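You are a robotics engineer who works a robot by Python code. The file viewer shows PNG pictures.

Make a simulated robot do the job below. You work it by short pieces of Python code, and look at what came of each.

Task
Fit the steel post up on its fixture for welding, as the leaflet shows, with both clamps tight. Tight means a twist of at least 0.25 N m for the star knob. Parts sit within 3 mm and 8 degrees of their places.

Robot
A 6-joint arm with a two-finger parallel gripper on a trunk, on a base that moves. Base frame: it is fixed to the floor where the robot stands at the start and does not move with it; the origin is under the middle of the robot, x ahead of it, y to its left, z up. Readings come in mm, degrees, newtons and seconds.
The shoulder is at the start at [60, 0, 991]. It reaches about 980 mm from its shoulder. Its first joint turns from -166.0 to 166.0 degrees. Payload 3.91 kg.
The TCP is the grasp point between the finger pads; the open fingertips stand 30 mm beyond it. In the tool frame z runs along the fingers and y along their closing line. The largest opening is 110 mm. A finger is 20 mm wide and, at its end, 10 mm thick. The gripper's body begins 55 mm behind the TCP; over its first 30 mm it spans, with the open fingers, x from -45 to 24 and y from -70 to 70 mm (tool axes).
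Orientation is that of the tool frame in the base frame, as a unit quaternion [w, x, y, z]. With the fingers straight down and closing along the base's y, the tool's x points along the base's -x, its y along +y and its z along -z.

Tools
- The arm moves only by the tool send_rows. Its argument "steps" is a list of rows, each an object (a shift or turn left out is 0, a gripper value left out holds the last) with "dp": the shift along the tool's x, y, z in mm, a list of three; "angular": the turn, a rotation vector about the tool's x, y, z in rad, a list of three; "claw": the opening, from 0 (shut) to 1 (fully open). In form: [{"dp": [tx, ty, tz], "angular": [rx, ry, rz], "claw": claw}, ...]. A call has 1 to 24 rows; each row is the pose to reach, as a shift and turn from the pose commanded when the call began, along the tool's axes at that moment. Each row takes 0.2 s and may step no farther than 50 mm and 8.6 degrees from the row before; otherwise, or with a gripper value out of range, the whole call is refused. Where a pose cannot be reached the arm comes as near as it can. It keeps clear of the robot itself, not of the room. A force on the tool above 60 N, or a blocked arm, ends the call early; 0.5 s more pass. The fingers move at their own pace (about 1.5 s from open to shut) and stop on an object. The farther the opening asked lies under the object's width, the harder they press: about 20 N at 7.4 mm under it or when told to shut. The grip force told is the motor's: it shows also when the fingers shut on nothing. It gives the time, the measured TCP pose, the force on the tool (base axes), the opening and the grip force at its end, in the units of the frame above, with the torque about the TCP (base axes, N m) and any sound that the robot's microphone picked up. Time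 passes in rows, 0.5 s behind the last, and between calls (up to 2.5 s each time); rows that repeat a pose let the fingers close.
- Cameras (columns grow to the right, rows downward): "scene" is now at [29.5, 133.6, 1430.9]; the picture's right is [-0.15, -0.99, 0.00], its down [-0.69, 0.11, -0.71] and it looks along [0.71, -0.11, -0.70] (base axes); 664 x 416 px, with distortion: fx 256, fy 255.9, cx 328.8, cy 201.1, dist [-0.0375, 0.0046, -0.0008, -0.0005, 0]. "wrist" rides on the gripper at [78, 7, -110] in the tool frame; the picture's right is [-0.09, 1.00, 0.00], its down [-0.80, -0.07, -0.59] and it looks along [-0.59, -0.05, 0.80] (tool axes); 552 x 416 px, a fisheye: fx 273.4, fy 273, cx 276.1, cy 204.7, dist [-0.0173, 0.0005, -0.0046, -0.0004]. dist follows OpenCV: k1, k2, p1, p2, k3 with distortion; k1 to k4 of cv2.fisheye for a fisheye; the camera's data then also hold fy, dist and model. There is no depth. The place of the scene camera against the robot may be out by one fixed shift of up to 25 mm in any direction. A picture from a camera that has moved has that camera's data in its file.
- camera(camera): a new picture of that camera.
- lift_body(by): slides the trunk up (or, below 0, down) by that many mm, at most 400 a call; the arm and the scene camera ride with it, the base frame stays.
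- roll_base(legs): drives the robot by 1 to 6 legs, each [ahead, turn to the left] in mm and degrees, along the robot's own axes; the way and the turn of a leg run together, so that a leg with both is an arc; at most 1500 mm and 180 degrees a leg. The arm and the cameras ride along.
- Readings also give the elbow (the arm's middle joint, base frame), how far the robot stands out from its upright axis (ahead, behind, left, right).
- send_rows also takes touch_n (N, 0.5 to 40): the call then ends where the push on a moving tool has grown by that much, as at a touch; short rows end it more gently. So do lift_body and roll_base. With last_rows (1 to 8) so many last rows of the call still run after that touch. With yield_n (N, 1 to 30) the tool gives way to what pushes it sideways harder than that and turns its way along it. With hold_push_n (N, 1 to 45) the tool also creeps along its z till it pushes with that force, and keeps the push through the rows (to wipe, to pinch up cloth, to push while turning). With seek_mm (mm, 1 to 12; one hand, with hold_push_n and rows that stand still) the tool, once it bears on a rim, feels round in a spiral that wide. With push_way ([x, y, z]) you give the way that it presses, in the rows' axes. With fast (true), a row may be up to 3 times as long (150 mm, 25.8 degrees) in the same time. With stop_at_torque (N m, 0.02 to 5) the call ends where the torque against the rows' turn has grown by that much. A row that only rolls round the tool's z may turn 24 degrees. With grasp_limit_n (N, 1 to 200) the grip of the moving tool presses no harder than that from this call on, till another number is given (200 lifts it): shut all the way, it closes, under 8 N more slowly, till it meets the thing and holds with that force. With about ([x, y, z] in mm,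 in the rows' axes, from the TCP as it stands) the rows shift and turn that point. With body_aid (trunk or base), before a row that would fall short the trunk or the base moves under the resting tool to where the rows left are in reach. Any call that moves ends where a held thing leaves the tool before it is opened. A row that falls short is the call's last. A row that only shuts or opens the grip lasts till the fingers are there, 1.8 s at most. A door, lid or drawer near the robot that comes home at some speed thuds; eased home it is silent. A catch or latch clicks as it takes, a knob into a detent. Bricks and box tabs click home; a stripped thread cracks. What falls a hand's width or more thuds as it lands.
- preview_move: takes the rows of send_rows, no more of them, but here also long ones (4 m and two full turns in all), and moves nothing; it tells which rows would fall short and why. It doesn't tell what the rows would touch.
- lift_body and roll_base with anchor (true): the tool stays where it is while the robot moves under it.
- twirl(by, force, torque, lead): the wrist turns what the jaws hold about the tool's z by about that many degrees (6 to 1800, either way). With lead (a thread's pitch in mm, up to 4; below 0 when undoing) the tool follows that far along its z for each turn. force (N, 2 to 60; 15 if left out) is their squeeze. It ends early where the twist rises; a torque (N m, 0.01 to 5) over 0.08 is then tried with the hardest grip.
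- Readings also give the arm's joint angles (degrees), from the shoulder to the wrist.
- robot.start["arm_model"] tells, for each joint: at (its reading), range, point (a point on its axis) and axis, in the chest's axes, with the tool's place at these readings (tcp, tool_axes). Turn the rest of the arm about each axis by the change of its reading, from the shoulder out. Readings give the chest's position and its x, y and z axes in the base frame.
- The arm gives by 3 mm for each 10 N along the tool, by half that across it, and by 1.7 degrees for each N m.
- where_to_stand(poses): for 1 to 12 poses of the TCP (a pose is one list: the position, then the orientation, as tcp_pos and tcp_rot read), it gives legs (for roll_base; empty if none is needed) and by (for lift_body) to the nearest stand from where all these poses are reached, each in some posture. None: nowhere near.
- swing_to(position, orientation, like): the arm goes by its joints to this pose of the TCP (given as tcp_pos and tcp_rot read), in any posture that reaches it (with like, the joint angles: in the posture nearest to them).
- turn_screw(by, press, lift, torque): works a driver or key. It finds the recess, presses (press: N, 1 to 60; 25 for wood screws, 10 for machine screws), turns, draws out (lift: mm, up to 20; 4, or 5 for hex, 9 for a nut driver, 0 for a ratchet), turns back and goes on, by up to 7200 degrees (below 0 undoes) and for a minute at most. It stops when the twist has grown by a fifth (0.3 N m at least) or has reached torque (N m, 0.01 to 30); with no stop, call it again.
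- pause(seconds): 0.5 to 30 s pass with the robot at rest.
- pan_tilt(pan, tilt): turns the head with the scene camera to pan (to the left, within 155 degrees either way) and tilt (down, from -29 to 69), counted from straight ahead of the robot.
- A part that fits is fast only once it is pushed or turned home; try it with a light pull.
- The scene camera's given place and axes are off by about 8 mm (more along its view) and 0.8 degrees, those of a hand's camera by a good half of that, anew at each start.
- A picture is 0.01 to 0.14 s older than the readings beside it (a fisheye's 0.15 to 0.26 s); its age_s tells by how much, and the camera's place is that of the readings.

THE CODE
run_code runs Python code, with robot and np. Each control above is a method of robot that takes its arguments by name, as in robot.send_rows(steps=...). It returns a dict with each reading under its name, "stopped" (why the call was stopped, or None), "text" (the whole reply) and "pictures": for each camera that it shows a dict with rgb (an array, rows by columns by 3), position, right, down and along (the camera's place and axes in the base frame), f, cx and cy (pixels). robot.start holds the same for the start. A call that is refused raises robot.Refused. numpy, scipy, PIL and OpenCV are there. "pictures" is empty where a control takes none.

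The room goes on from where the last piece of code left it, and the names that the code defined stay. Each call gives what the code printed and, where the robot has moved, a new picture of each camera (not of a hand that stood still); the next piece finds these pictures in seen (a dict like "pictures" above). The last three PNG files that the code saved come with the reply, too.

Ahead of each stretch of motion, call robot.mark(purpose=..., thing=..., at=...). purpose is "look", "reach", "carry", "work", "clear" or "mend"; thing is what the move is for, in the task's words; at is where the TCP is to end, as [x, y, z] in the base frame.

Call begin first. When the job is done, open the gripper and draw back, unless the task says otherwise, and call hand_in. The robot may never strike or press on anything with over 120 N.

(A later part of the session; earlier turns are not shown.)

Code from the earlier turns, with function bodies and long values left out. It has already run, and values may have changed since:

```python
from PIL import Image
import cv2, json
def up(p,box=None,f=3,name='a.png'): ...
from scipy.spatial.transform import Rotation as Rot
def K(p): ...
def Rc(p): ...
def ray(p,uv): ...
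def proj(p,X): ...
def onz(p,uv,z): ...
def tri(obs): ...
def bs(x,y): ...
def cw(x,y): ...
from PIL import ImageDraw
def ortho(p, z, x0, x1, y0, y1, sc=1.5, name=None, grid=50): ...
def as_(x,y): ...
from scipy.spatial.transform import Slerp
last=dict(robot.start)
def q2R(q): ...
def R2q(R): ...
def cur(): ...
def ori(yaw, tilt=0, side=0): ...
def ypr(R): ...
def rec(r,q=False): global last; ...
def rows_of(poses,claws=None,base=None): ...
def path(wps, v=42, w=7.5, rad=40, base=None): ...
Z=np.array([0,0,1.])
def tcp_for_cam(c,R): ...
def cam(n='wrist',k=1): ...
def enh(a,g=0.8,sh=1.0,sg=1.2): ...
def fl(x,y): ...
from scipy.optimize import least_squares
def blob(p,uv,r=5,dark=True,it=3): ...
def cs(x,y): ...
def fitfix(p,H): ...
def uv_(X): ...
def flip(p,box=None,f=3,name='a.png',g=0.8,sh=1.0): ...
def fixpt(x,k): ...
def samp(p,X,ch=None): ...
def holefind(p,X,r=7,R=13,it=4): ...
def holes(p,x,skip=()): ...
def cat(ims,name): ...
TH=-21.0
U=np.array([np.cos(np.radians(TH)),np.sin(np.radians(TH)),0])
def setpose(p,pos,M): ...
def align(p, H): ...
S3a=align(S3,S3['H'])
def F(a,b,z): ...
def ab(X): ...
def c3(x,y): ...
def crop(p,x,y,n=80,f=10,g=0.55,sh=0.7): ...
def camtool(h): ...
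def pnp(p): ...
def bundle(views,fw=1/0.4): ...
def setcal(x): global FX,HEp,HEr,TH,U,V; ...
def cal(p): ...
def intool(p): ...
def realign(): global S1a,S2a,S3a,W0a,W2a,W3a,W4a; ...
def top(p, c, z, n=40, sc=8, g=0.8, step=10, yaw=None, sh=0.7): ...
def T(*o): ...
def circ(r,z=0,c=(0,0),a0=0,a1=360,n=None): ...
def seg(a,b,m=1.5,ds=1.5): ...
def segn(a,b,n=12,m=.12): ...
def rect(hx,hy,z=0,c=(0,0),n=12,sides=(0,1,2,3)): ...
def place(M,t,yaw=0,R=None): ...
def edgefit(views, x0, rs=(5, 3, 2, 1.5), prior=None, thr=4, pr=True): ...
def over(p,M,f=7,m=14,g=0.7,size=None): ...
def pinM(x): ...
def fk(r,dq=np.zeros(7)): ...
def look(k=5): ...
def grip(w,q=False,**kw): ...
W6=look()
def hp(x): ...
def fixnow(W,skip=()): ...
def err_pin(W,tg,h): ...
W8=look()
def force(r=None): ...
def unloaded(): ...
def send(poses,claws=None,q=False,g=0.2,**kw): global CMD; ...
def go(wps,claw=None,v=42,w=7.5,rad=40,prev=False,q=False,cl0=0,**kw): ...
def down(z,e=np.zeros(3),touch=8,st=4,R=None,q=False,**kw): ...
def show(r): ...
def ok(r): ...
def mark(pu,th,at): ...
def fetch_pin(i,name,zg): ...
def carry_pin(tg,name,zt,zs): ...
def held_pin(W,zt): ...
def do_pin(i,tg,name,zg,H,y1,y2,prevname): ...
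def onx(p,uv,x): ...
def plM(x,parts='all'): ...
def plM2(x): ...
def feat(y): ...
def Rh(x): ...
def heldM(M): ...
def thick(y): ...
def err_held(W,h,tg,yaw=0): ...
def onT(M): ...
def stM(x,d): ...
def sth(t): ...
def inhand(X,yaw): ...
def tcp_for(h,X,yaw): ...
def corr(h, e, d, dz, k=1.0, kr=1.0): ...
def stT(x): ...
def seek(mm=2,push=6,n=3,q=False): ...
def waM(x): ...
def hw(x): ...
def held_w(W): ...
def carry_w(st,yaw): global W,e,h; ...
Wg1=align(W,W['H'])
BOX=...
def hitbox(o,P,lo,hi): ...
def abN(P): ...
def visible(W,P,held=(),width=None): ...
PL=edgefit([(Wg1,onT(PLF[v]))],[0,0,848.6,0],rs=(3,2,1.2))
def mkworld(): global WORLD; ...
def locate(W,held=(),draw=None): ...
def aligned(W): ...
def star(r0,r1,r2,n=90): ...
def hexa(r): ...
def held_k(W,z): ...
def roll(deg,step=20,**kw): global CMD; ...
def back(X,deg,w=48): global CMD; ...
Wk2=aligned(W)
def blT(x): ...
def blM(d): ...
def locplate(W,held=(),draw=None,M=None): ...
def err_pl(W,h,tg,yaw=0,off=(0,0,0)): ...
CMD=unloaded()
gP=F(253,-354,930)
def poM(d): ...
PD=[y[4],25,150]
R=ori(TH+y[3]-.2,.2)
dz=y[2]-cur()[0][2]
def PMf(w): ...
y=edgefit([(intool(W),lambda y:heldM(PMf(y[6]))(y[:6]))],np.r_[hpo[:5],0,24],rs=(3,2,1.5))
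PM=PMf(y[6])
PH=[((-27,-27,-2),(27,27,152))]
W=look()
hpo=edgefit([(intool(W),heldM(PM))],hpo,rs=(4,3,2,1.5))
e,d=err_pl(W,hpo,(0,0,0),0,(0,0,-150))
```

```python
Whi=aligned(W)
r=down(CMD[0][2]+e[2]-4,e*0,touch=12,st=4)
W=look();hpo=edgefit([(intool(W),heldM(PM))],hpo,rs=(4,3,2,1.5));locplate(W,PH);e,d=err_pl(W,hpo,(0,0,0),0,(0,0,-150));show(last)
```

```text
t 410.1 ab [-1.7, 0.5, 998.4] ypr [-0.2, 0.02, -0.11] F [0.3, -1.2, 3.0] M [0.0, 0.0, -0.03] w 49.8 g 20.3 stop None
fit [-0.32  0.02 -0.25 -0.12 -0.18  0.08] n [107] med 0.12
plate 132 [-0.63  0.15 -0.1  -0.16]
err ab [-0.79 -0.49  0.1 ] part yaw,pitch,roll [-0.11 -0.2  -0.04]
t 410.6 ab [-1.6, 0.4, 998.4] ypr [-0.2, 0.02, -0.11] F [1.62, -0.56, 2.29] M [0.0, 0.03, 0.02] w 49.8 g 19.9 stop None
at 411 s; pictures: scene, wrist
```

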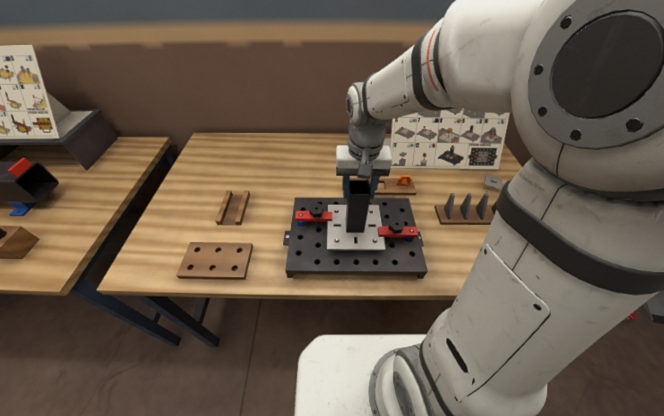

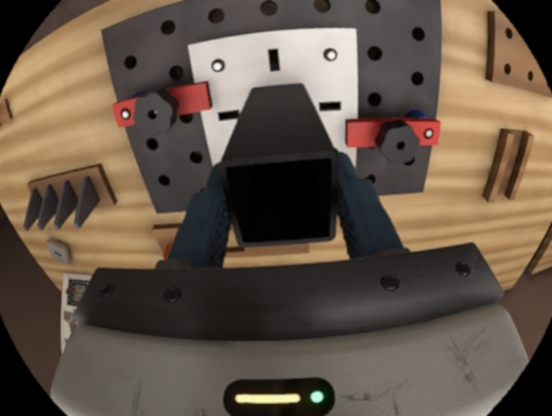

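```python
BOX[-1]=((-27,-26,848.9),(25,26,1000))
def side(p,b,a0=50,a1=130,z0=775,z1=875,sc=6):
    a,z=np.meshgrid(a0+(np.arange((a1-a0)*sc)+.5)/sc,z1-(np.arange((z1-z0)*sc)+.5)/sc)
    X=F(0,b,0)+a[...,None]*U+z[...,None]*Z;uv=proj(p,X).astype(np.float32)
    im=Image.fromarray(cv2.remap(enh(p['rgb'],.6,.7),uv[...,0],uv[...,1],cv2.INTER_CUBIC));d=ImageDraw.Draw(im)
    for aa in range(a0,a1,10):
        for zz in range(780,z1,10):
            x=(aa-a0)*sc;y=(z1-zz)*sc;d.line([x-2,y,x+2,y],fill=(0,255,0));d.line([x,y-2,x,y+2],fill=(0,255,0))
    return im
W8a=align(W8,W8['H']);W6a=align(W6,W6['H'])
cat([side(p,-298.5) for p in(Wg1,Wk2,W6a)],'a.png')
def gface(d,s,n=14):
    # origin: foot of the tall edge, mid-thickness; x toward the post
    L,H,tw,th,t=d;y=s*t/2
    return np.vstack([segn((0,y,0),(0,y,H),n),segn((-L,y,0),(0,y,0),n),segn((-L,-y,th),(-tw,-y,H),n),segn((-tw,-y,H),(0,-y,H),3,.3),segn((-L,-y,0),(-L,y,0),3,.3),segn((0,-y,H),(0,y,H),3,.3),segn((-L,y,th),(-tw,y,H),n)])
fn=lambda y:onT(gface(y[4:],1))(y)
yg=edgefit([(p,fn) for p in(Wg1,Wk2,W6a,W8a,W3a)],[111,-302.4,793,0,45,70,7,7,8],rs=(3,2,1.5,1),prior=[9,9,9,3,9,9,3,3,1])
cat([over(p,fn(yg),size=500) for p in(Wg1,Wk2,W6a,W3a)],'b.png')
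def fkq(q,dz=0):
    r={'joint angles':[q[0],q[1],0,*q[2:]],'chest axes':last['chest axes'],'chest position':np.array(last['chest position'])+Z*dz};return fk(r)
def ik(p,R,q0,dz=0):
    def f(q): t,Rq=fkq(q,dz);return np.r_[t-p,300*(Rq*R.inv()).as_rotvec()]
    o=least_squares(f,q0);return o.x,np.linalg.norm(o.fun)
def q6(): q=last['joint angles'];return np.array(q[:2]+q[3:])
def gpose(foot,yaw,tl,tip=(-14,0,27)):
    R=ori(TH+yaw,tl);return foot+Rot.from_euler('z',TH+yaw,degrees=True).apply(tip)-R.apply([0,0,30]),R
def slot(yaw): return F(*PL[:3])+Rot.from_euler('z',TH+yaw,degrees=True).apply([-25.5,0,0])
for dz in(-120,-170):
    print(dz)
    for n,ft,yw,q0 in [('rack1',F(111,-302,793),0,[30,10,120,-40,30,0]),('rack4',F(111,-458,793),0,[30,10,120,-40,30,0]),('near',slot(0),0,[-20,-20,140,20,30,0]),('left',slot(-90),-90,[-30,0,110,50,70,100]),('right',slot(90),90,[10,0,120,-50,70,-70]),('far',slot(180),180,[-9,10,100,0,90,-170])]:
        print(n,*ik(*gpose(ft,yw,33),q0,dz))
```

```text
fit [ 111.66 -302.17  792.92   -0.74   46.41   69.24    8.84   10.87    8.05] n [65, 65, 64, 60, 65] med 0.11
-120
rack1 [ 31.6   12.31 123.01  47.49  22.43 -72.06] 3.8016838263893895e-13
rack4 [ 46.86  23.93 105.19  43.64  34.83 -79.36] 3.877957646789828e-11
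near [-22.53 -18.1  144.64 -29.59  25.57  46.75] 6.622065279393988e-12
left [-33.64  13.89 110.4  -27.52  77.29 135.5 ] 2.628801119456214e-13
right [  11.95    4.72  122.45   36.05   65.12 -120.6 ] 4.167186185091403e-13
far [  -8.87   26.25   91.69    5.11   94.68 -171.69] 2.346304950650411e-12
-170
rack1 [ 31.6    7.9  119.52  36.32  28.35 -59.72] 3.5072762701207454e-13
rack4 [ 46.86  20.37 101.91  37.8   40.02 -72.02] 1.2450386247930167e-09
near [-22.53 -22.19 138.91 -22.15  34.43  38.18] 1.458256804422737e-12
left [-33.64  10.88 106.01 -26.96  83.87 132.08] 2.8545317244717126e-13
right [  11.95    1.26  117.85   34.21   71.72 -115.61] 6.019952448665127e-13
far [  -8.87   23.91   87.25    5.2   101.43 -171.08] 2.5883720531556867e-13
at 411 s; pictures: a.png, b.png
```

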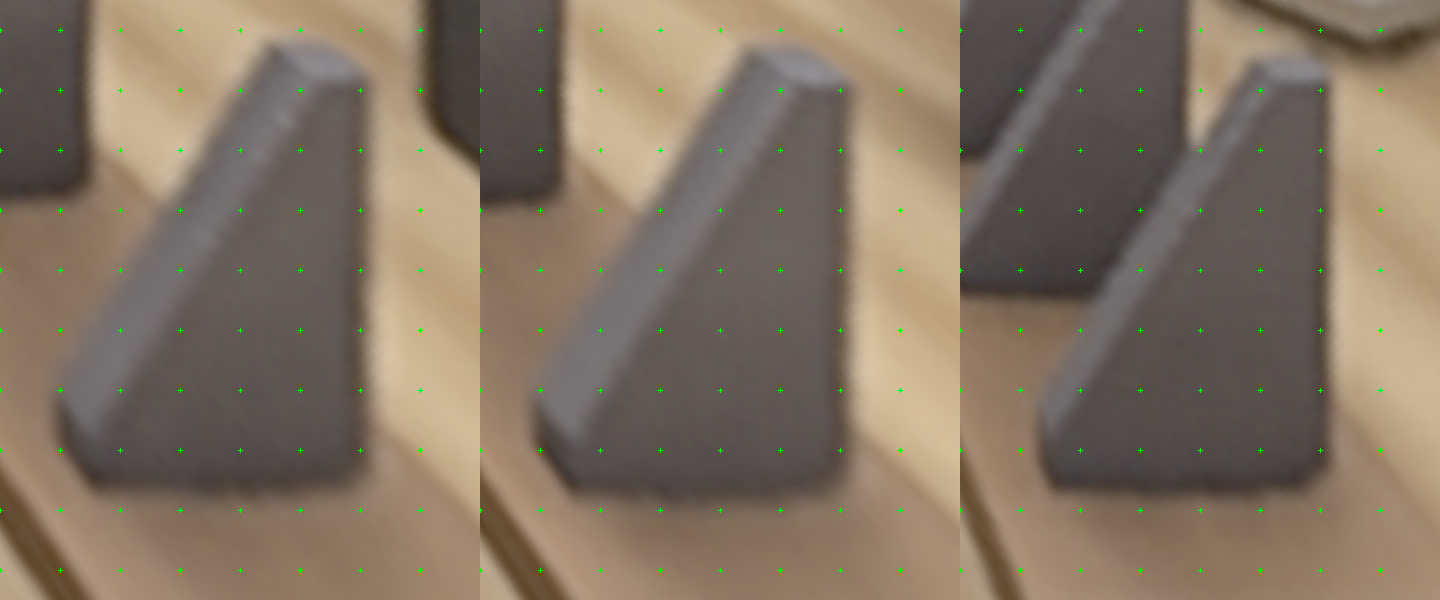

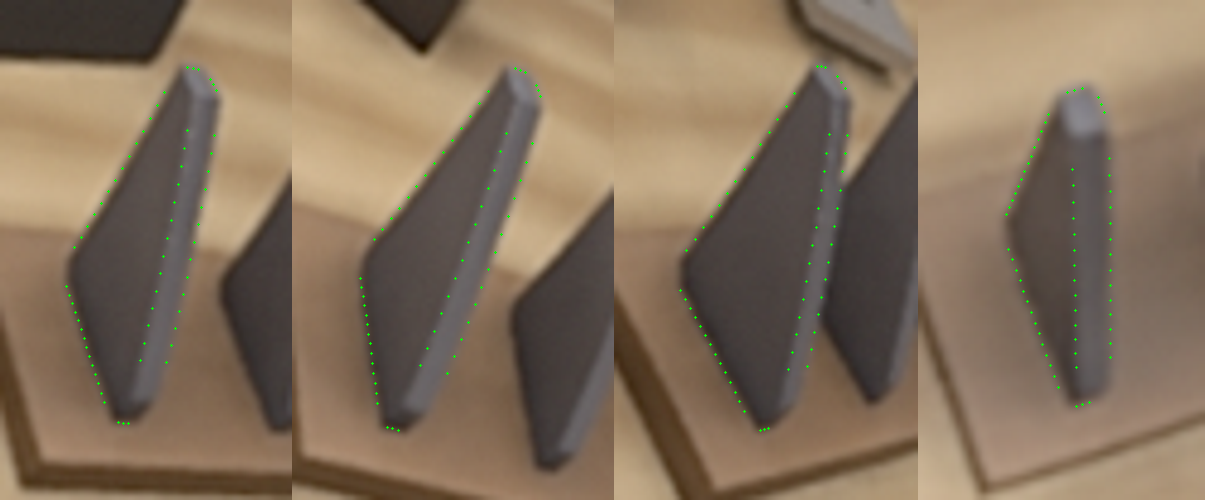

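```python
GT=33;TIP=(-16,0,24)
GF=[F(111.4,b,793) for b in(-302.2,-354.2,-406.2,-458.2)]
g,Rg=gpose(GF[0],0,GT,TIP);pre=g-Rg.apply([0,0,42])
mark('clear','steel post',CMD[0]+Z*55);r=grip(64);CMD=unloaded()
mark('reach','gusset',g)
ok(go([(np.r_[CMD[0][:2],1062],None),(pre+Z*160,Rg)],rad=25,claw=26,cl0=4,v=38))
r=rec(robot.lift_body(by=-160));CMD=unloaded();print(ab(pre),r['joint angles'],r['chest position'])
W=look();flip(W)
def gedge(d,n=16):
    L,H,tw,th,t=d;y=t/2
    return np.vstack([segn((-L,y,th),(-tw,y,H),n),segn((-L,-y,th),(-tw,-y,H),n),segn((-L,-y,0),(-L,y,0),6,.25),segn((-tw,-y,H),(-tw,y,H),6,.25),segn((-L,-y,th),(-L,y,th),6,.25),segn((-L,y,0),(-L,y,th),3,.3),segn((-L,-y,0),(-L,-y,th),3,.3)])
over(W,onT(gedge(yg[4:]))(yg),size=900,g=.55).save('b.png')
```

```text
t 412.1 ab [-1.4, 0.5, 998.2] ypr [-0.2, -0.09, -0.13] F [0.04, 0.03, -1.43] M [0.0, -0.02, 0.0] w 64.0 g 0.1 stop None
t 414.9 ab [55.9, -302.9, 1029.8] ypr [0.23, 33.13, -0.14] F [-0.2, -0.1, 0.7] M [-0.03, -0.01, -0.01] w 25.6 g 0.1 stop None
t 417.5 ab [56.3, -302.6, 869.8] ypr [0.1, 33.12, -0.1] F [0.1, 0.5, -0.1] M [0.03, 0.0, -0.01] w 25.6 g 0.1 stop None
[  56.19 -302.2   877.38] [33.7, 4.0, 0.0, 121.5, 35.8, 30.8, -60.6] [189.8, 273.8, 830.0]
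at 418 s; pictures: scene, wrist, a.png, b.png
```

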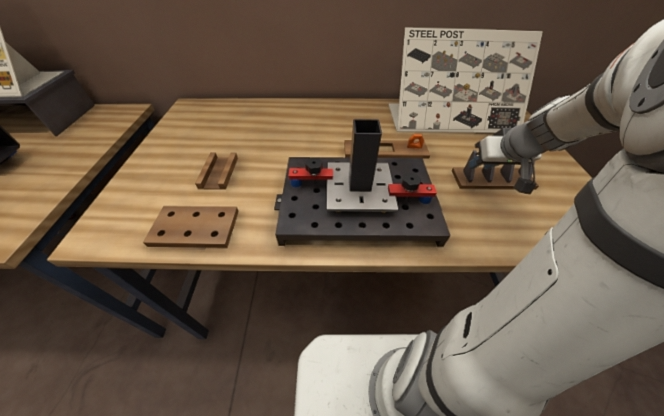

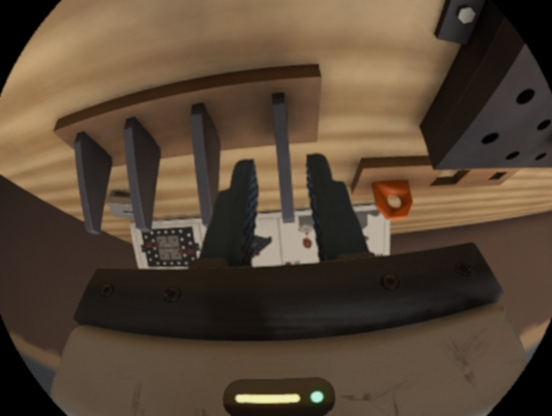

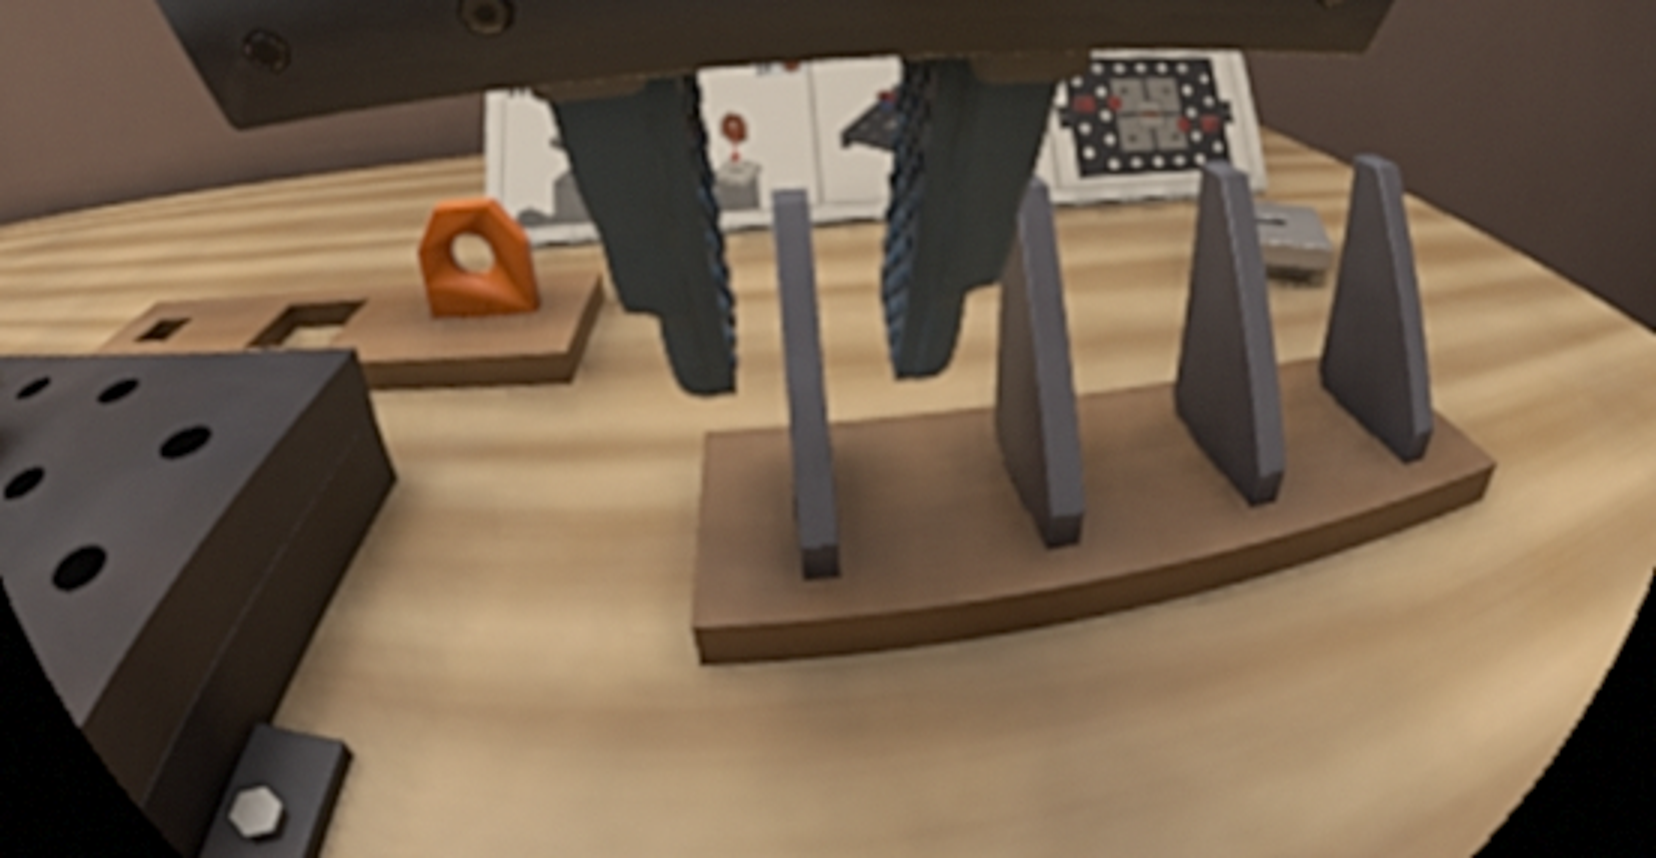

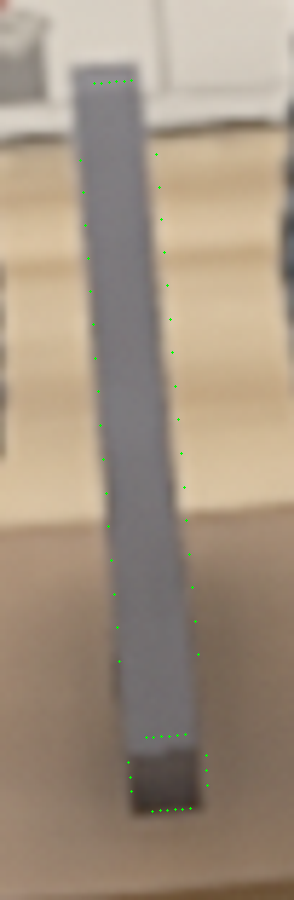

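```python
Wgu=cal(cam('wrist',12))
def gfull(d,n=14):
    L,H,tw,th,t=d;y=t/2
    return np.vstack([segn((0,y,6),(0,y,H),n),segn((-L,y,0),(-5,y,0),n),segn((-L,-y,th),(-tw,-y,H),n),segn((-L,y,th),(-tw,y,H),n),segn((-L,-y,0),(-L,y,0),5,.3),segn((0,-y,H),(0,y,H),5,.3),segn((-L,-y,th),(-L,y,th),5,.3),segn((-L,-y,0),(-L,-y,th),3,.3)])
def gedge(d,n=16):
    L,H,tw,th,t=d;y=t/2
    return np.vstack([segn((-L,y,th),(-tw,y,H),n),segn((-L,-y,th),(-tw,-y,H),n),segn((-L,-y,0),(-L,y,0),8,.25),segn((0,-y,H),(0,y,H),8,.25),segn((-L,-y,th),(-L,y,th),8,.25),segn((-L,y,0),(-L,y,th),3,.3),segn((-L,-y,0),(-L,-y,th),3,.3)])
vs=[]
for i in(0,2,3):
    for p in(Wg1,W3a,W2a)+((Wk2,W6a) if i==0 else ()):
        if p is W2a and i==0: continue
        vs.append((p,lambda y,i=i:onT(gfull(y[:5]))([y[9+2*i],y[10+2*i],y[5],0])))
    vs.append((Wgu,lambda y,i=i:onT((gedge if i==0 else gfull)(y[:5]))([y[9+2*i]+y[6],y[10+2*i]+y[7],y[5]+y[8],0])))
y=edgefit(vs,[46,70,9,9,7,793,0,.8,0,111.4,-302.2,111.4,-354.2,111.4,-406.2,111.4,-458.2],rs=(4,3,2,1.5,1),prior=[9]*17)
GD=y[:5];GM=gedge(GD)
over(Wgu,np.vstack([f(y) for p,f in vs if p is Wgu]),size=1300,g=.55).save('a.png')
def boxpts(lo,hi,ds=10):
    g=[np.linspace(a,b,max(2,int((b-a)/ds)+1)) for a,b in zip(lo,hi)];return np.stack(np.meshgrid(*g),-1).reshape(-1,3)
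HAND=np.vstack([boxpts((-10,-24,-55),(10,24,3),5),boxpts((-10,-19,3),(10,19,30),5),boxpts((-45,-75,-85),(24,75,-55)),boxpts((-50,-80,-135),(40,80,-85)),boxpts((-58,-58,-265),(58,58,-135),15),boxpts((24,-20,-135),(100,35,-85))])
ENV={'post':((-26,-26,848),(25,25,999)),'knobL':((4,84,862),(46,126,889)),'knobR':((-46,-126,862),(-4,-84,889)),'strapL':((11,61,848),(39,164,862)),'strapR':((-39,-164,848),(-11,-61,862)),'fix':((-130,-182,780),(130,182,825)),'table':((-165,-680,700),(540,660,780))}
def clearance(ps,extra=None,env=None):
    P=HAND if extra is None else np.vstack([HAND,extra]);best={}
    for k in range(len(ps)):
        for (p,R) in [ps[k]]+([((ps[k][0]+ps[k-1][0])/2,Slerp([0,1],Rot.concatenate([ps[k-1][1],ps[k][1]]))(.5))] if k else []):
            Q=abN(p+R.apply(P))
            for n,(lo,hi) in (env or ENV).items():
                dd=np.linalg.norm(np.maximum(0,np.maximum(np.array(lo)-Q,Q-np.array(hi))),axis=1).min()
                if dd<best.get(n,(1e9,))[0]:best[n]=(round(float(dd),1),k)
    return best
def joints(ps,q0):
    out=[]
    for p,R in ps:q0,er=ik(p,R,q0);out.append(np.r_[q0,er])
    out=np.array(out);print('n',len(ps),'min',out.min(0).round(),'max',out.max(0).round(),'step',abs(np.diff(out,axis=0)).max(0).round());return out
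def gpts(foot,yaw,pose):
    P=np.array([(x,y_,z) for y_ in(-4,4) for x,z in[(0,0),(0,35),(0,70),(-45,0),(-45,10),(-12,-10),(-33,-10),(-22,0)]],float)
    return pose[1].inv().apply(foot+Rot.from_euler('z',TH+yaw,degrees=True).apply(P)-pose[0])
GP=gpts(GF[0],0,(g,Rg))
def gway(yaw,g):
    s_,Rs=gpose(slot(yaw),yaw,GT,TIP);out=Rot.from_euler('z',TH+yaw,degrees=True).apply([-1,0,0])
    mid={90:[(F(20,-200,975),ori(TH+55,GT))],0:[(F(-85,-130,975),Rs)],-90:[(F(-110,-110,985),ori(TH-5,GT)),(F(-105,60,985),ori(TH-50,GT))],180:[(F(100,-210,985),ori(TH+80,GT)),(F(120,-60,975),ori(TH+150,GT))]}[yaw]
    return [(g+Z*60,None)]+mid+[(s_+out*22+Z*62,Rs),(s_+out*5+Z*22,None)]
for i,yw in enumerate((90,0,-90,180)):
    gi,_=gpose(GF[i],0,GT,TIP);ps=path(gway(yw,gi),36,7.5,30,(gi,Rg));print(yw,clearance(ps,GP));joints(ps,q6())
```

```text
fit [  46.29   70.22    8.63    9.6     7.97  792.43    0.75    0.93   -1.2
  111.71 -302.15  111.4  -354.2   111.85 -406.35  111.81 -458.35] n [74, 70, 74, 70, 61, 71, 73, 71, 74, 61, 74, 63, 74] med 0.11
90 {'post': (4.8, 16), 'knobL': (114.8, 16), 'knobR': (3.2, 15), 'strapL': (92.6, 16), 'strapR': (6.1, 16), 'fix': (35.9, 16), 'table': (18.6, 0)}
n 17 min [  13.   -1.  110.   31.   29. -115.    0.] max [ 33.   7. 119.  36.  79. -54.   0.] step [4. 2. 3. 4. 5. 8. 0.]
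0 {'post': (5.4, 16), 'knobL': (79.0, 16), 'knobR': (25.1, 10), 'strapL': (71.9, 16), 'strapR': (39.5, 8), 'fix': (35.9, 16), 'table': (18.2, 0)}
n 17 min [-24. -32. 112. -22.  33. -65.   0.] max [ 38.  11. 138.  38.  45.  38.   0.] step [10.  5.  4.  8.  4. 14.  0.]
-90 {'post': (5.2, 25), 'knobL': (4.0, 24), 'knobR': (38.2, 10), 'strapL': (7.9, 25), 'strapR': (46.5, 9), 'fix': (35.9, 25), 'table': (19.1, 0)}
n 26 min [-47. -37. 100. -34.  36. -69.   0.] max [ 43.  15. 135.  38.  91. 132.   0.] step [14.  5.  5. 13.  6. 26.  0.]
180 {'post': (4.6, 28), 'knobL': (65.5, 28), 'knobR': (77.5, 28), 'strapL': (52.6, 28), 'strapR': (70.3, 28), 'fix': (35.9, 28), 'table': (18.9, 0)}
n 29 min [  -9.   15.   70.    5.   40. -171.    0.] max [ 47.  29. 102.  37. 111. -68.   0.] step [3. 2. 5. 3. 4. 5. 0.]
at 418 s; pictures: a.png
```

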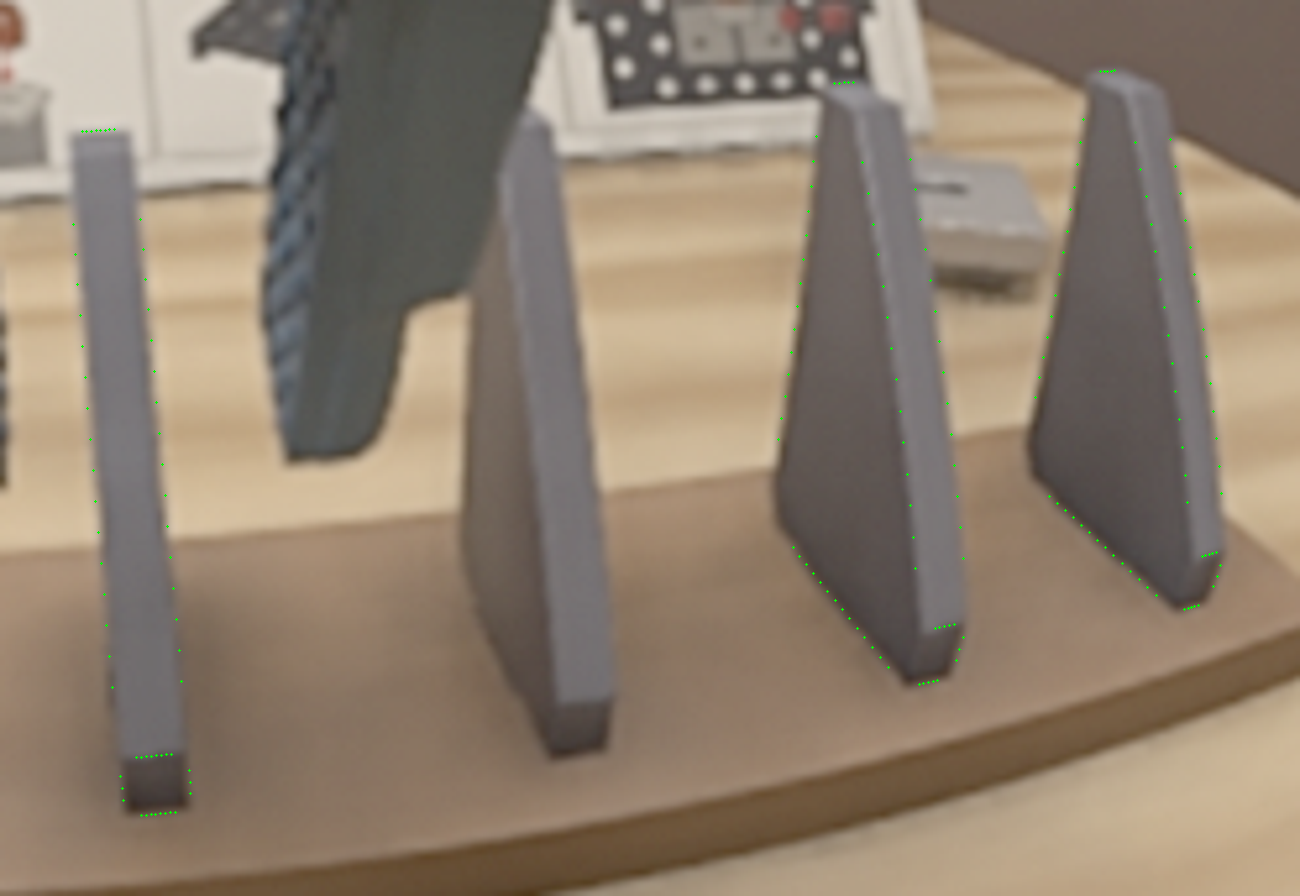

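```python
def gway(yaw,g,s_,Rs):
    out=Rot.from_euler('z',TH+yaw,degrees=True).apply([-1,0,0])
    mid={90:[(F(20,-200,985),ori(TH+55,GT))],0:[(F(-85,-130,980),Rs)],-90:[(F(-105,-110,995),ori(TH-5,GT)),(F(-100,60,995),ori(TH-50,GT))],180:[(F(100,-210,985),ori(TH+80,GT)),(F(120,-60,975),ori(TH+150,GT))]}[yaw]
    return [(g+Z*60,None)]+mid+[(s_+out*14+Z*82,Rs),(s_+out*5+Z*24,None)]
def held_g(W,h0): return edgefit([(intool(W),heldM(GMH))],h0,rs=(4,3,2,1.2),prior=[9,9,9,.01,.01,.01],thr=3)
def grab_g(W,i):
    global xg,hg
    xg=edgefit([(W,onT(GM))],[*ab(GF[i]),0],rs=(6,4,2,1.2),prior=[9,9,9,.01])
    g,_=gpose(F(*xg[:3]),0,GT,TIP);e=g-cur()[0];dR=Rg*cur()[1].inv();print('move',e,np.degrees(dR.as_rotvec()))
    assert np.linalg.norm(F(*xg[:3])-GF[i])<5
    ok(go([(CMD[0]+e,Rot.from_rotvec(dR.as_rotvec()*.6)*CMD[1])],v=18))
    r=grip(0);assert 5<r['width']<9
    hg=inhand(F(*xg[:3]),TH);print(hg);hg[1]=0
GMH=GM[(GM[:,2]<20)|(GM[:,2]>55)]
grab_g(Wgu,0)
W=look();hg=held_g(W,hg);over(intool(W),heldM(GMH)(hg),size=800,g=.55).save('b.png')
def carry_g(yaw):
    global W,hg,e,d
    s_,Rs=tcp_for(hg,slot(yaw),TH+yaw);mark('carry','gusset',s_)
    wps=gway(yaw,CMD[0],s_,Rs);ps=path(wps,36,7.5,30,CMD);c=clearance(ps,GP);print(c);assert min(v[0] for v in c.values())>3.5
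    ok(go(wps,v=36,rad=30))
    W=look();hg=held_g(W,hg);locplate(W,GH,'a.png');locate(W,GH);e,d=err_g(W,yaw)
GH=[((-35,-6,-15),(45,6,70))]
def err_g(W,yaw): return err_pl(W,hg,Rot.from_euler('z',yaw,degrees=True).apply([-48.1,0,0]),yaw,(-22.6,0,0))
carry_g(90)
```

```text
fit [ 112.87 -301.23  791.04   -0.  ] n [62] med 0.07
move [ 23.1   -7.71 -29.3 ] [ 0.13  0.08 -0.05]
t 419.1 ab [80.0, -302.4, 840.6] ypr [0.1, 33.12, -0.1] F [-0.3, -0.5, -1.2] M [0.0, 0.02, 0.03] w 25.6 g 0.0 stop None
t 419.8 ab [80.1, -302.7, 840.5] ypr [-0.09, 33.02, 0.54] F [0.25, -0.26, 0.04] M [-0.01, 0.03, 0.01] w 7.8 g 20.9 stop None
[-0.5   0.93 59.32 -0.25 33.02 -0.59]
fit [-0.21 -0.39 56.28 -0.25 33.02 -0.59] n [39] med 0.01
{'post': (3.3, 16), 'knobL': (113.3, 16), 'knobR': (7.8, 15), 'strapL': (91.1, 16), 'strapR': (5.7, 16), 'fix': (35.7, 16), 'table': (17.5, 0)}
Traceback (most recent call last):
  File "code96", line 26, in <module>
    carry_g(90)
    ~~~~~~~^^^^
  File "code96", line 21, in carry_g
    wps=gway(yaw,CMD[0],s_,Rs);ps=path(wps,36,7.5,30,CMD);c=clearance(ps,GP);print(c);assert min(v[0] for v in c.values())>3.5
                                                                                             ^^^^^^^^^^^^^^^^^^^^^^^^^^^^^^^^^
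AssertionError
at 420 s; pictures: scene, wrist, b.png
```

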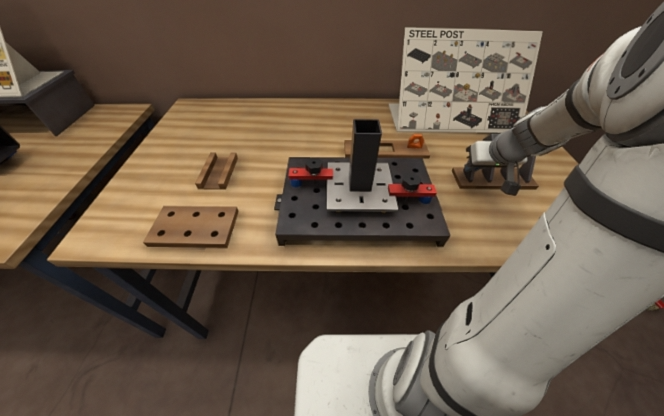

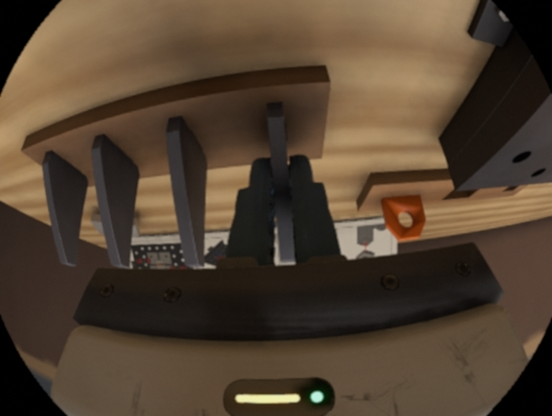

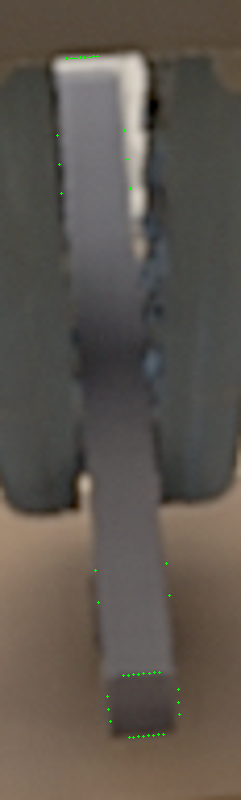

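```python
def held_g(W,h0):
    h0=np.array(h0);h0[[1,3,5]]=0
    return edgefit([(intool(W),heldM(GMH))],h0,rs=(1.5,1.2,1),prior=[9,9,9,.01,.01,.01],thr=3)
hg=held_g(W,inhand(F(*xg[:3]),TH));over(intool(W),heldM(GMH)(hg),size=800,g=.55).save('b.png')
assert abs(hg[2]-59.3)<1.5
carry_g(90);flip(W,name='c.png')
```

```text
fit [-1.08 -0.16 59.34 -0.   33.02  0.  ] n [37] med 0.01
{'post': (5.7, 16), 'knobL': (115.7, 16), 'knobR': (5.4, 15), 'strapL': (93.7, 16), 'strapR': (6.0, 16), 'fix': (37.9, 16), 'table': (17.5, 0)}
t 424.2 ab [-1.3, -64.6, 923.1] ypr [89.92, 33.46, 0.48] F [-0.4, 1.2, -1.6] M [-0.02, 0.0, -0.02] w 7.7 g 19.2 stop None
fit [-0.62 -0.19 58.2  -0.   33.02  0.  ] n [39] med 0.02
plate 146 [-0.18 -0.25 -0.79  0.01]
located 461 [-0.21 -0.13 -0.66  0.12  0.19  0.03]
err ab [  0.13   6.1  -27.05] part yaw,pitch,roll [ 0.23 -0.44  0.4 ]
at 425 s; pictures: scene, wrist, b.png, a.png, c.png
```

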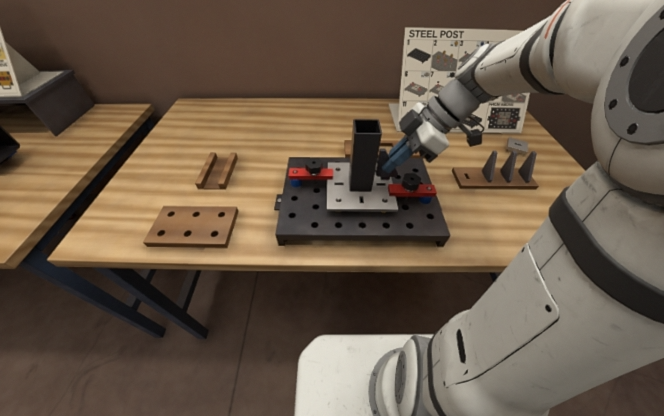

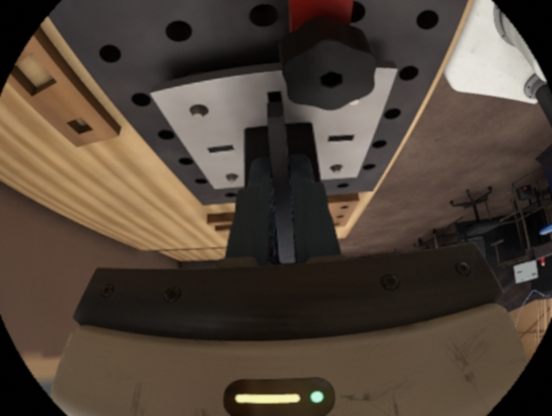

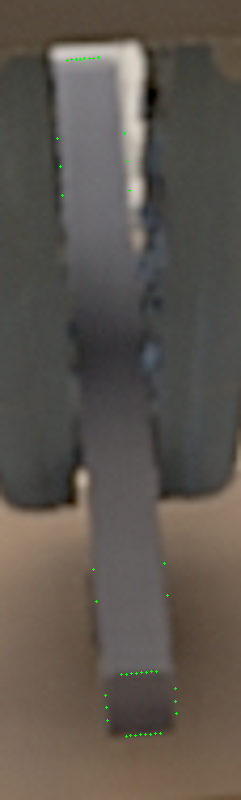

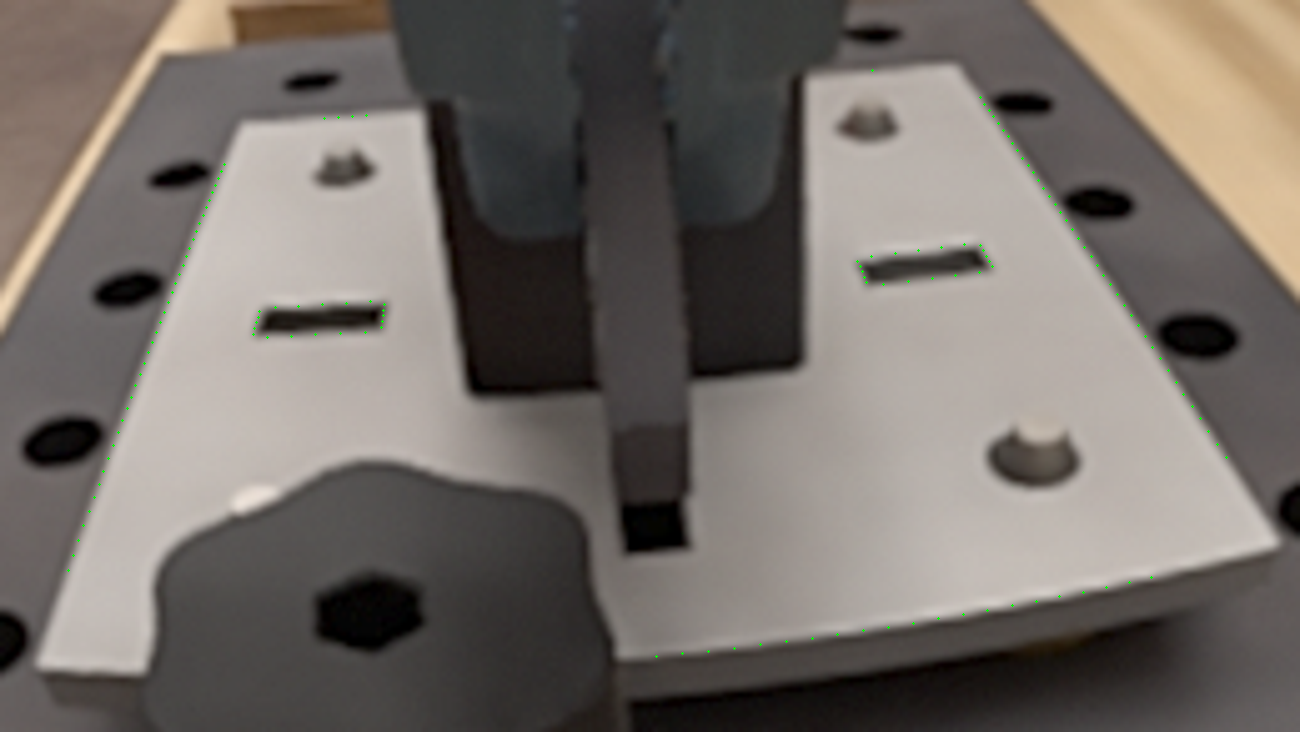

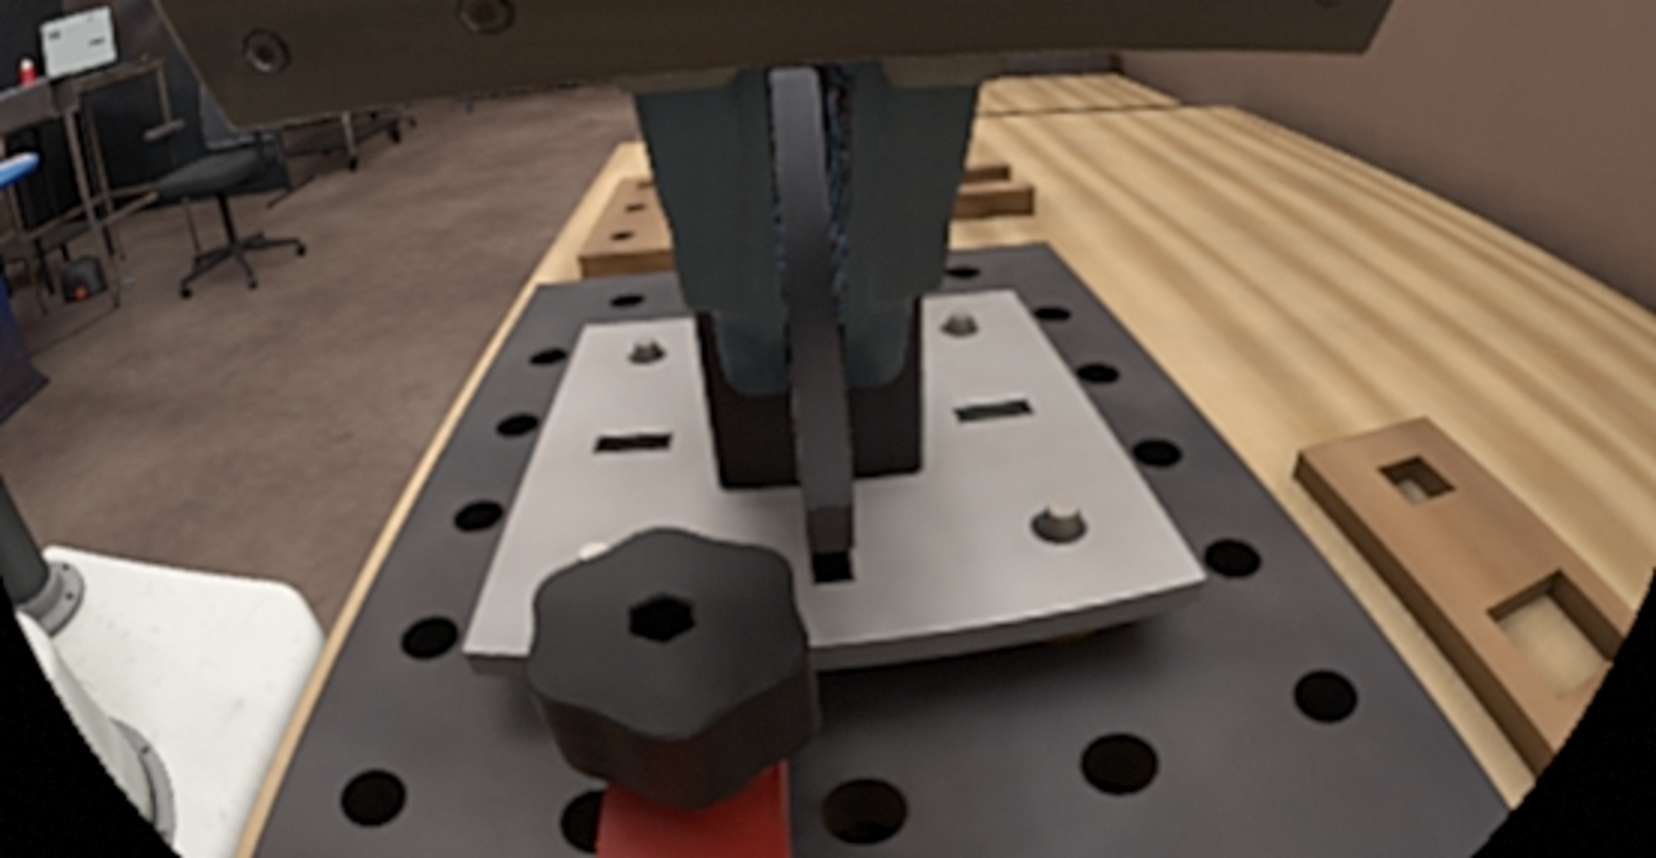

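```python
S5=cam('scene',16)
S5=setpose(S5,S3a['position']-Z*159.4,Rc(S3a));locate(S5);S5a=aligned(S5)
xs_=edgefit([(S5a,lambda x:onT(rect(x[2],x[3],n=8))([x[0],x[1],792.4,0]))],[89,-302.2,10.3,4.3],rs=(2,1.5,1))
cat([top(S5a,F(89,-330,0),792.4,50,6),Image.fromarray(enh(S5['rgb'],.55)).crop((355,135,415,200)).resize((600,650),Image.BICUBIC)],'a.png')
```

```text
located 500 [-0.16  0.34  0.32  0.04 -0.   -0.  ]
fit [  90.41 -302.53   10.84    4.08] n [32] med 0.08
at 425 s; pictures: a.png
```

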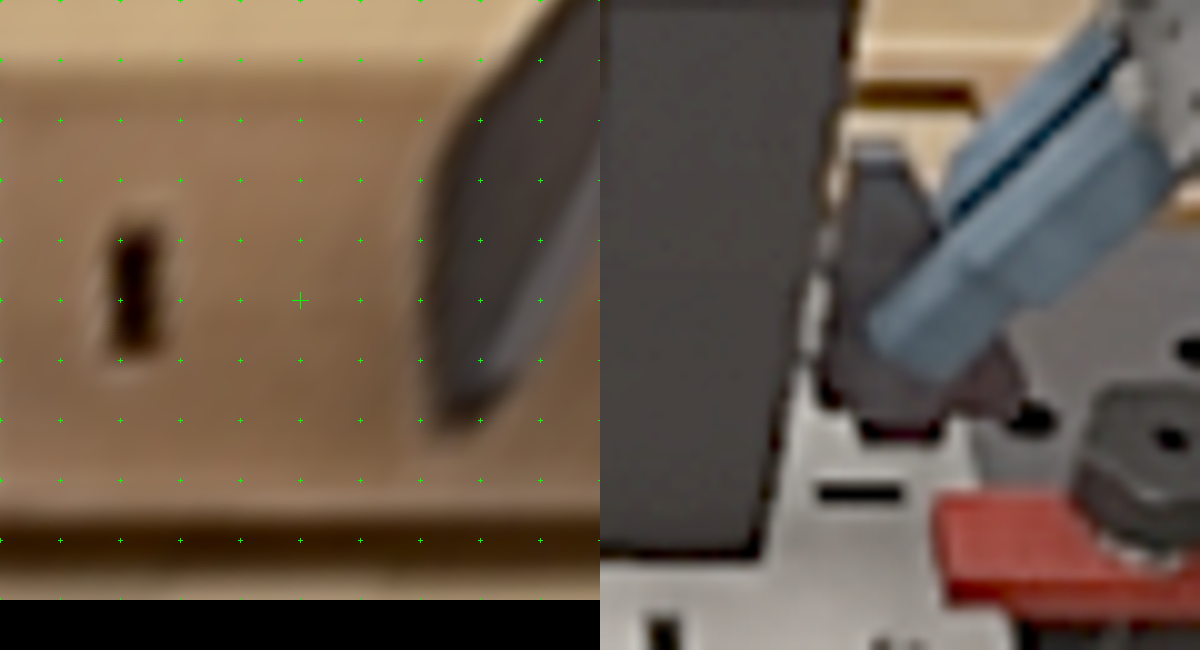

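```python
TAB=22.0
def err_g(W,yaw): return err_pl(W,hg,Rot.from_euler('z',yaw,degrees=True).apply([-48.1,0,0]),yaw,(-TAB,0,0))
hg[:3]=[-.8,-.17,58.8]
def seat_g(yaw):
    global W,e,d
    e,d=err_g(W,yaw)
    ok(go([corr(hg,e,d,e[2]+13,.9,.7)],v=8))
    W=look();locplate(W,GH);e,d=err_g(W,yaw);assert np.hypot(*e[:2])<3.5
    r=down(CMD[0][2]+e[2]-3,e*.75,touch=6,st=2)
    W=look();locplate(W,GH);e,d=err_g(W,yaw);held_g(W,hg);show(last)
seat_g(90)
```

```text
err ab [  0.16   5.02 -26.66] part yaw,pitch,roll [ 0.23 -0.44  0.4 ]
t 425.8 ab [-1.7, -61.3, 910.8] ypr [90.16, 32.89, -0.22] F [0.3, 0.2, -1.4] M [-0.03, 0.02, 0.01] w 7.7 g 19.9 stop None
plate 145 [-0.29 -0.7   0.44 -0.08]
err ab [ -0.05   1.61 -12.81] part yaw,pitch,roll [ 0.18  0.13 -0.18]
t 428.8 ab [-1.6, -59.4, 897.3] ypr [90.17, 33.12, -0.36] F [0.1, -0.1, 0.3] M [-0.01, 0.0, -0.02] w 7.7 g 20.3 stop stopped in row 8: the force on the tool changed by as much as was asked; the commanded pose now lies on the row's line, as far along as the tool got
   > stopped in row 8: the force on the tool changed by as much as was asked; the commanded pose now lies on the row's line, as far along as the tool got
plate 126 [-0.5  -0.57 -0.16 -0.18]
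err ab [-0.53 -0.31  0.25] part yaw,pitch,roll [ 0.12 -0.01 -0.37]
fit [-0.9   0.08 58.69 -0.   33.02  0.  ] n [39] med 0.0
t 429.3 ab [-1.6, -59.4, 897.3] ypr [90.13, 33.03, -0.44] F [0.52, 0.31, 0.65] M [0.03, 0.0, 0.0] w 7.7 g 19.7 stop None
at 429 s; pictures: scene, wrist
```

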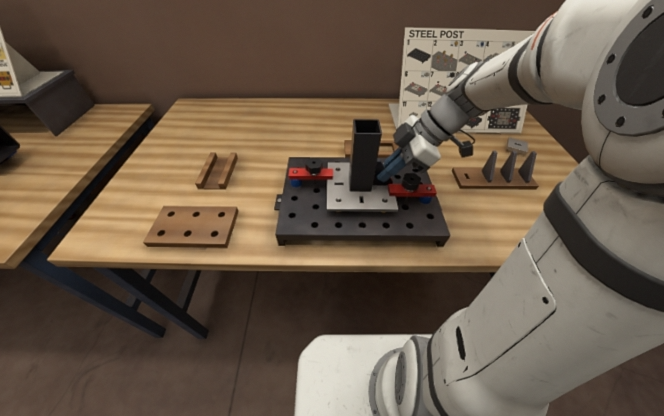

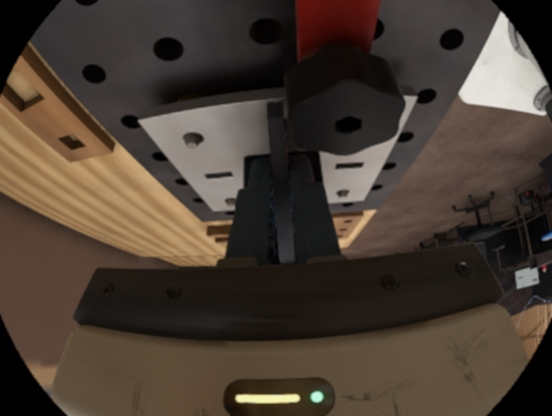

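```python
def rackenv(i):
    env=dict(ENV)
    for j in range(i+1,4): b=ab(GF[j])[1];env['g%d'%j]=((65,b-4,792),(112,b+4,863))
    return env
def next_g(i,yaw_prev):
    global W,hg
    t,R=CMD;mark('clear','gusset',t-R.apply([0,0,55]));grip(20)
    g,_=gpose(GF[i],0,GT,TIP);ax=Rg.apply([0,0,1])
    mid={90:[],0:[(F(-90,-140,965),Rg)],-90:[(F(-100,65,985),ori(TH-50,GT)),(F(-105,-110,985),ori(TH-5,GT))]}[yaw_prev]
    wps=[(t-R.apply([0,0,62]),None)]+mid+[(g-ax*105,Rg),(g-ax*42,None)]
    ps=path(wps,38,7.5,25,CMD);c=clearance(ps,None,rackenv(i));print(len(ps),c);assert min(v[0] for v in c.values())>4
    mark('reach','gusset',g)
    ok(go(wps,v=38,rad=25,claw=26,cl0=3))
    W=look();grab_g(W,i);h0=hg.copy()
    W=look();h1=held_g(W,h0);hg=h1.copy();hg[[0,2]]=(h0+h1)[[0,2]]/2;assert np.linalg.norm((h0-h1)[:3])<2
def carry_g(yaw):
    global W,hg,e,d
    s_,Rs=tcp_for(hg,slot(yaw),TH+yaw);mark('carry','gusset',s_)
    wps=gway(yaw,CMD[0],s_,Rs);ps=path(wps,36,7.5,30,CMD);c=clearance(ps,GP);print(c);assert min(v[0] for v in c.values())>3.5
    ok(go(wps,v=36,rad=30))
    W=look();h1=held_g(W,hg);hg=hg*.65+h1*.35;locplate(W,GH,'a.png');e,d=err_g(W,yaw)
BOX.append(((-6,-73,849),(4,-26,920)))
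next_g(1,90);carry_g(0)
```

```text
t 429.8 ab [-1.6, -59.4, 897.0] ypr [90.17, 33.12, -0.36] F [0.01, -0.22, 0.19] M [0.01, 0.03, 0.01] w 19.7 g 0.1 stop None
17 {'post': (17.9, 0), 'knobL': (127.9, 0), 'knobR': (14.7, 1), 'strapL': (109.0, 0), 'strapR': (18.8, 0), 'fix': (55.8, 0), 'table': (66.8, 16), 'g2': (27.7, 16), 'g3': (76.1, 16)}
t 433.7 ab [56.5, -353.9, 877.2] ypr [-0.09, 32.81, -0.23] F [0.1, 0.0, -0.8] M [-0.03, 0.0, 0.01] w 25.7 g 0.1 stop None
fit [ 113.3  -354.25  792.24   -0.  ] n [61] med 0.07
move [ 22.69  -9.17 -36.1 ] [ 0.16 -0.15  0.1 ]
t 435.6 ab [79.2, -354.9, 841.6] ypr [-0.13, 32.68, -0.12] F [0.3, 0.0, -0.3] M [0.01, 0.0, 0.0] w 25.7 g 0.2 stop None
t 436.6 ab [79.3, -355.4, 842.9] ypr [-0.01, 32.9, -0.11] F [0.16, -0.22, -0.01] M [-0.02, 0.01, -0.01] w 7.8 g 19.2 stop None
[-1.05  1.26 61.02  0.09 32.9   0.14]
fit [-2.01 -0.22 62.86 -0.   32.9   0.  ] n [39] med 0.04
Traceback (most recent call last):
  File "code100", line 24, in <module>
    next_g(1,90);carry_g(0)
    ~~~~~~^^^^^^
  File "code100", line 16, in next_g
    W=look();h1=held_g(W,h0);hg=h1.copy();hg[[0,2]]=(h0+h1)[[0,2]]/2;assert np.linalg.norm((h0-h1)[:3])<2
                                                                            ^^^^^^^^^^^^^^^^^^^^^^^^^^^^^
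AssertionError
at 437 s; pictures: scene, wrist
```

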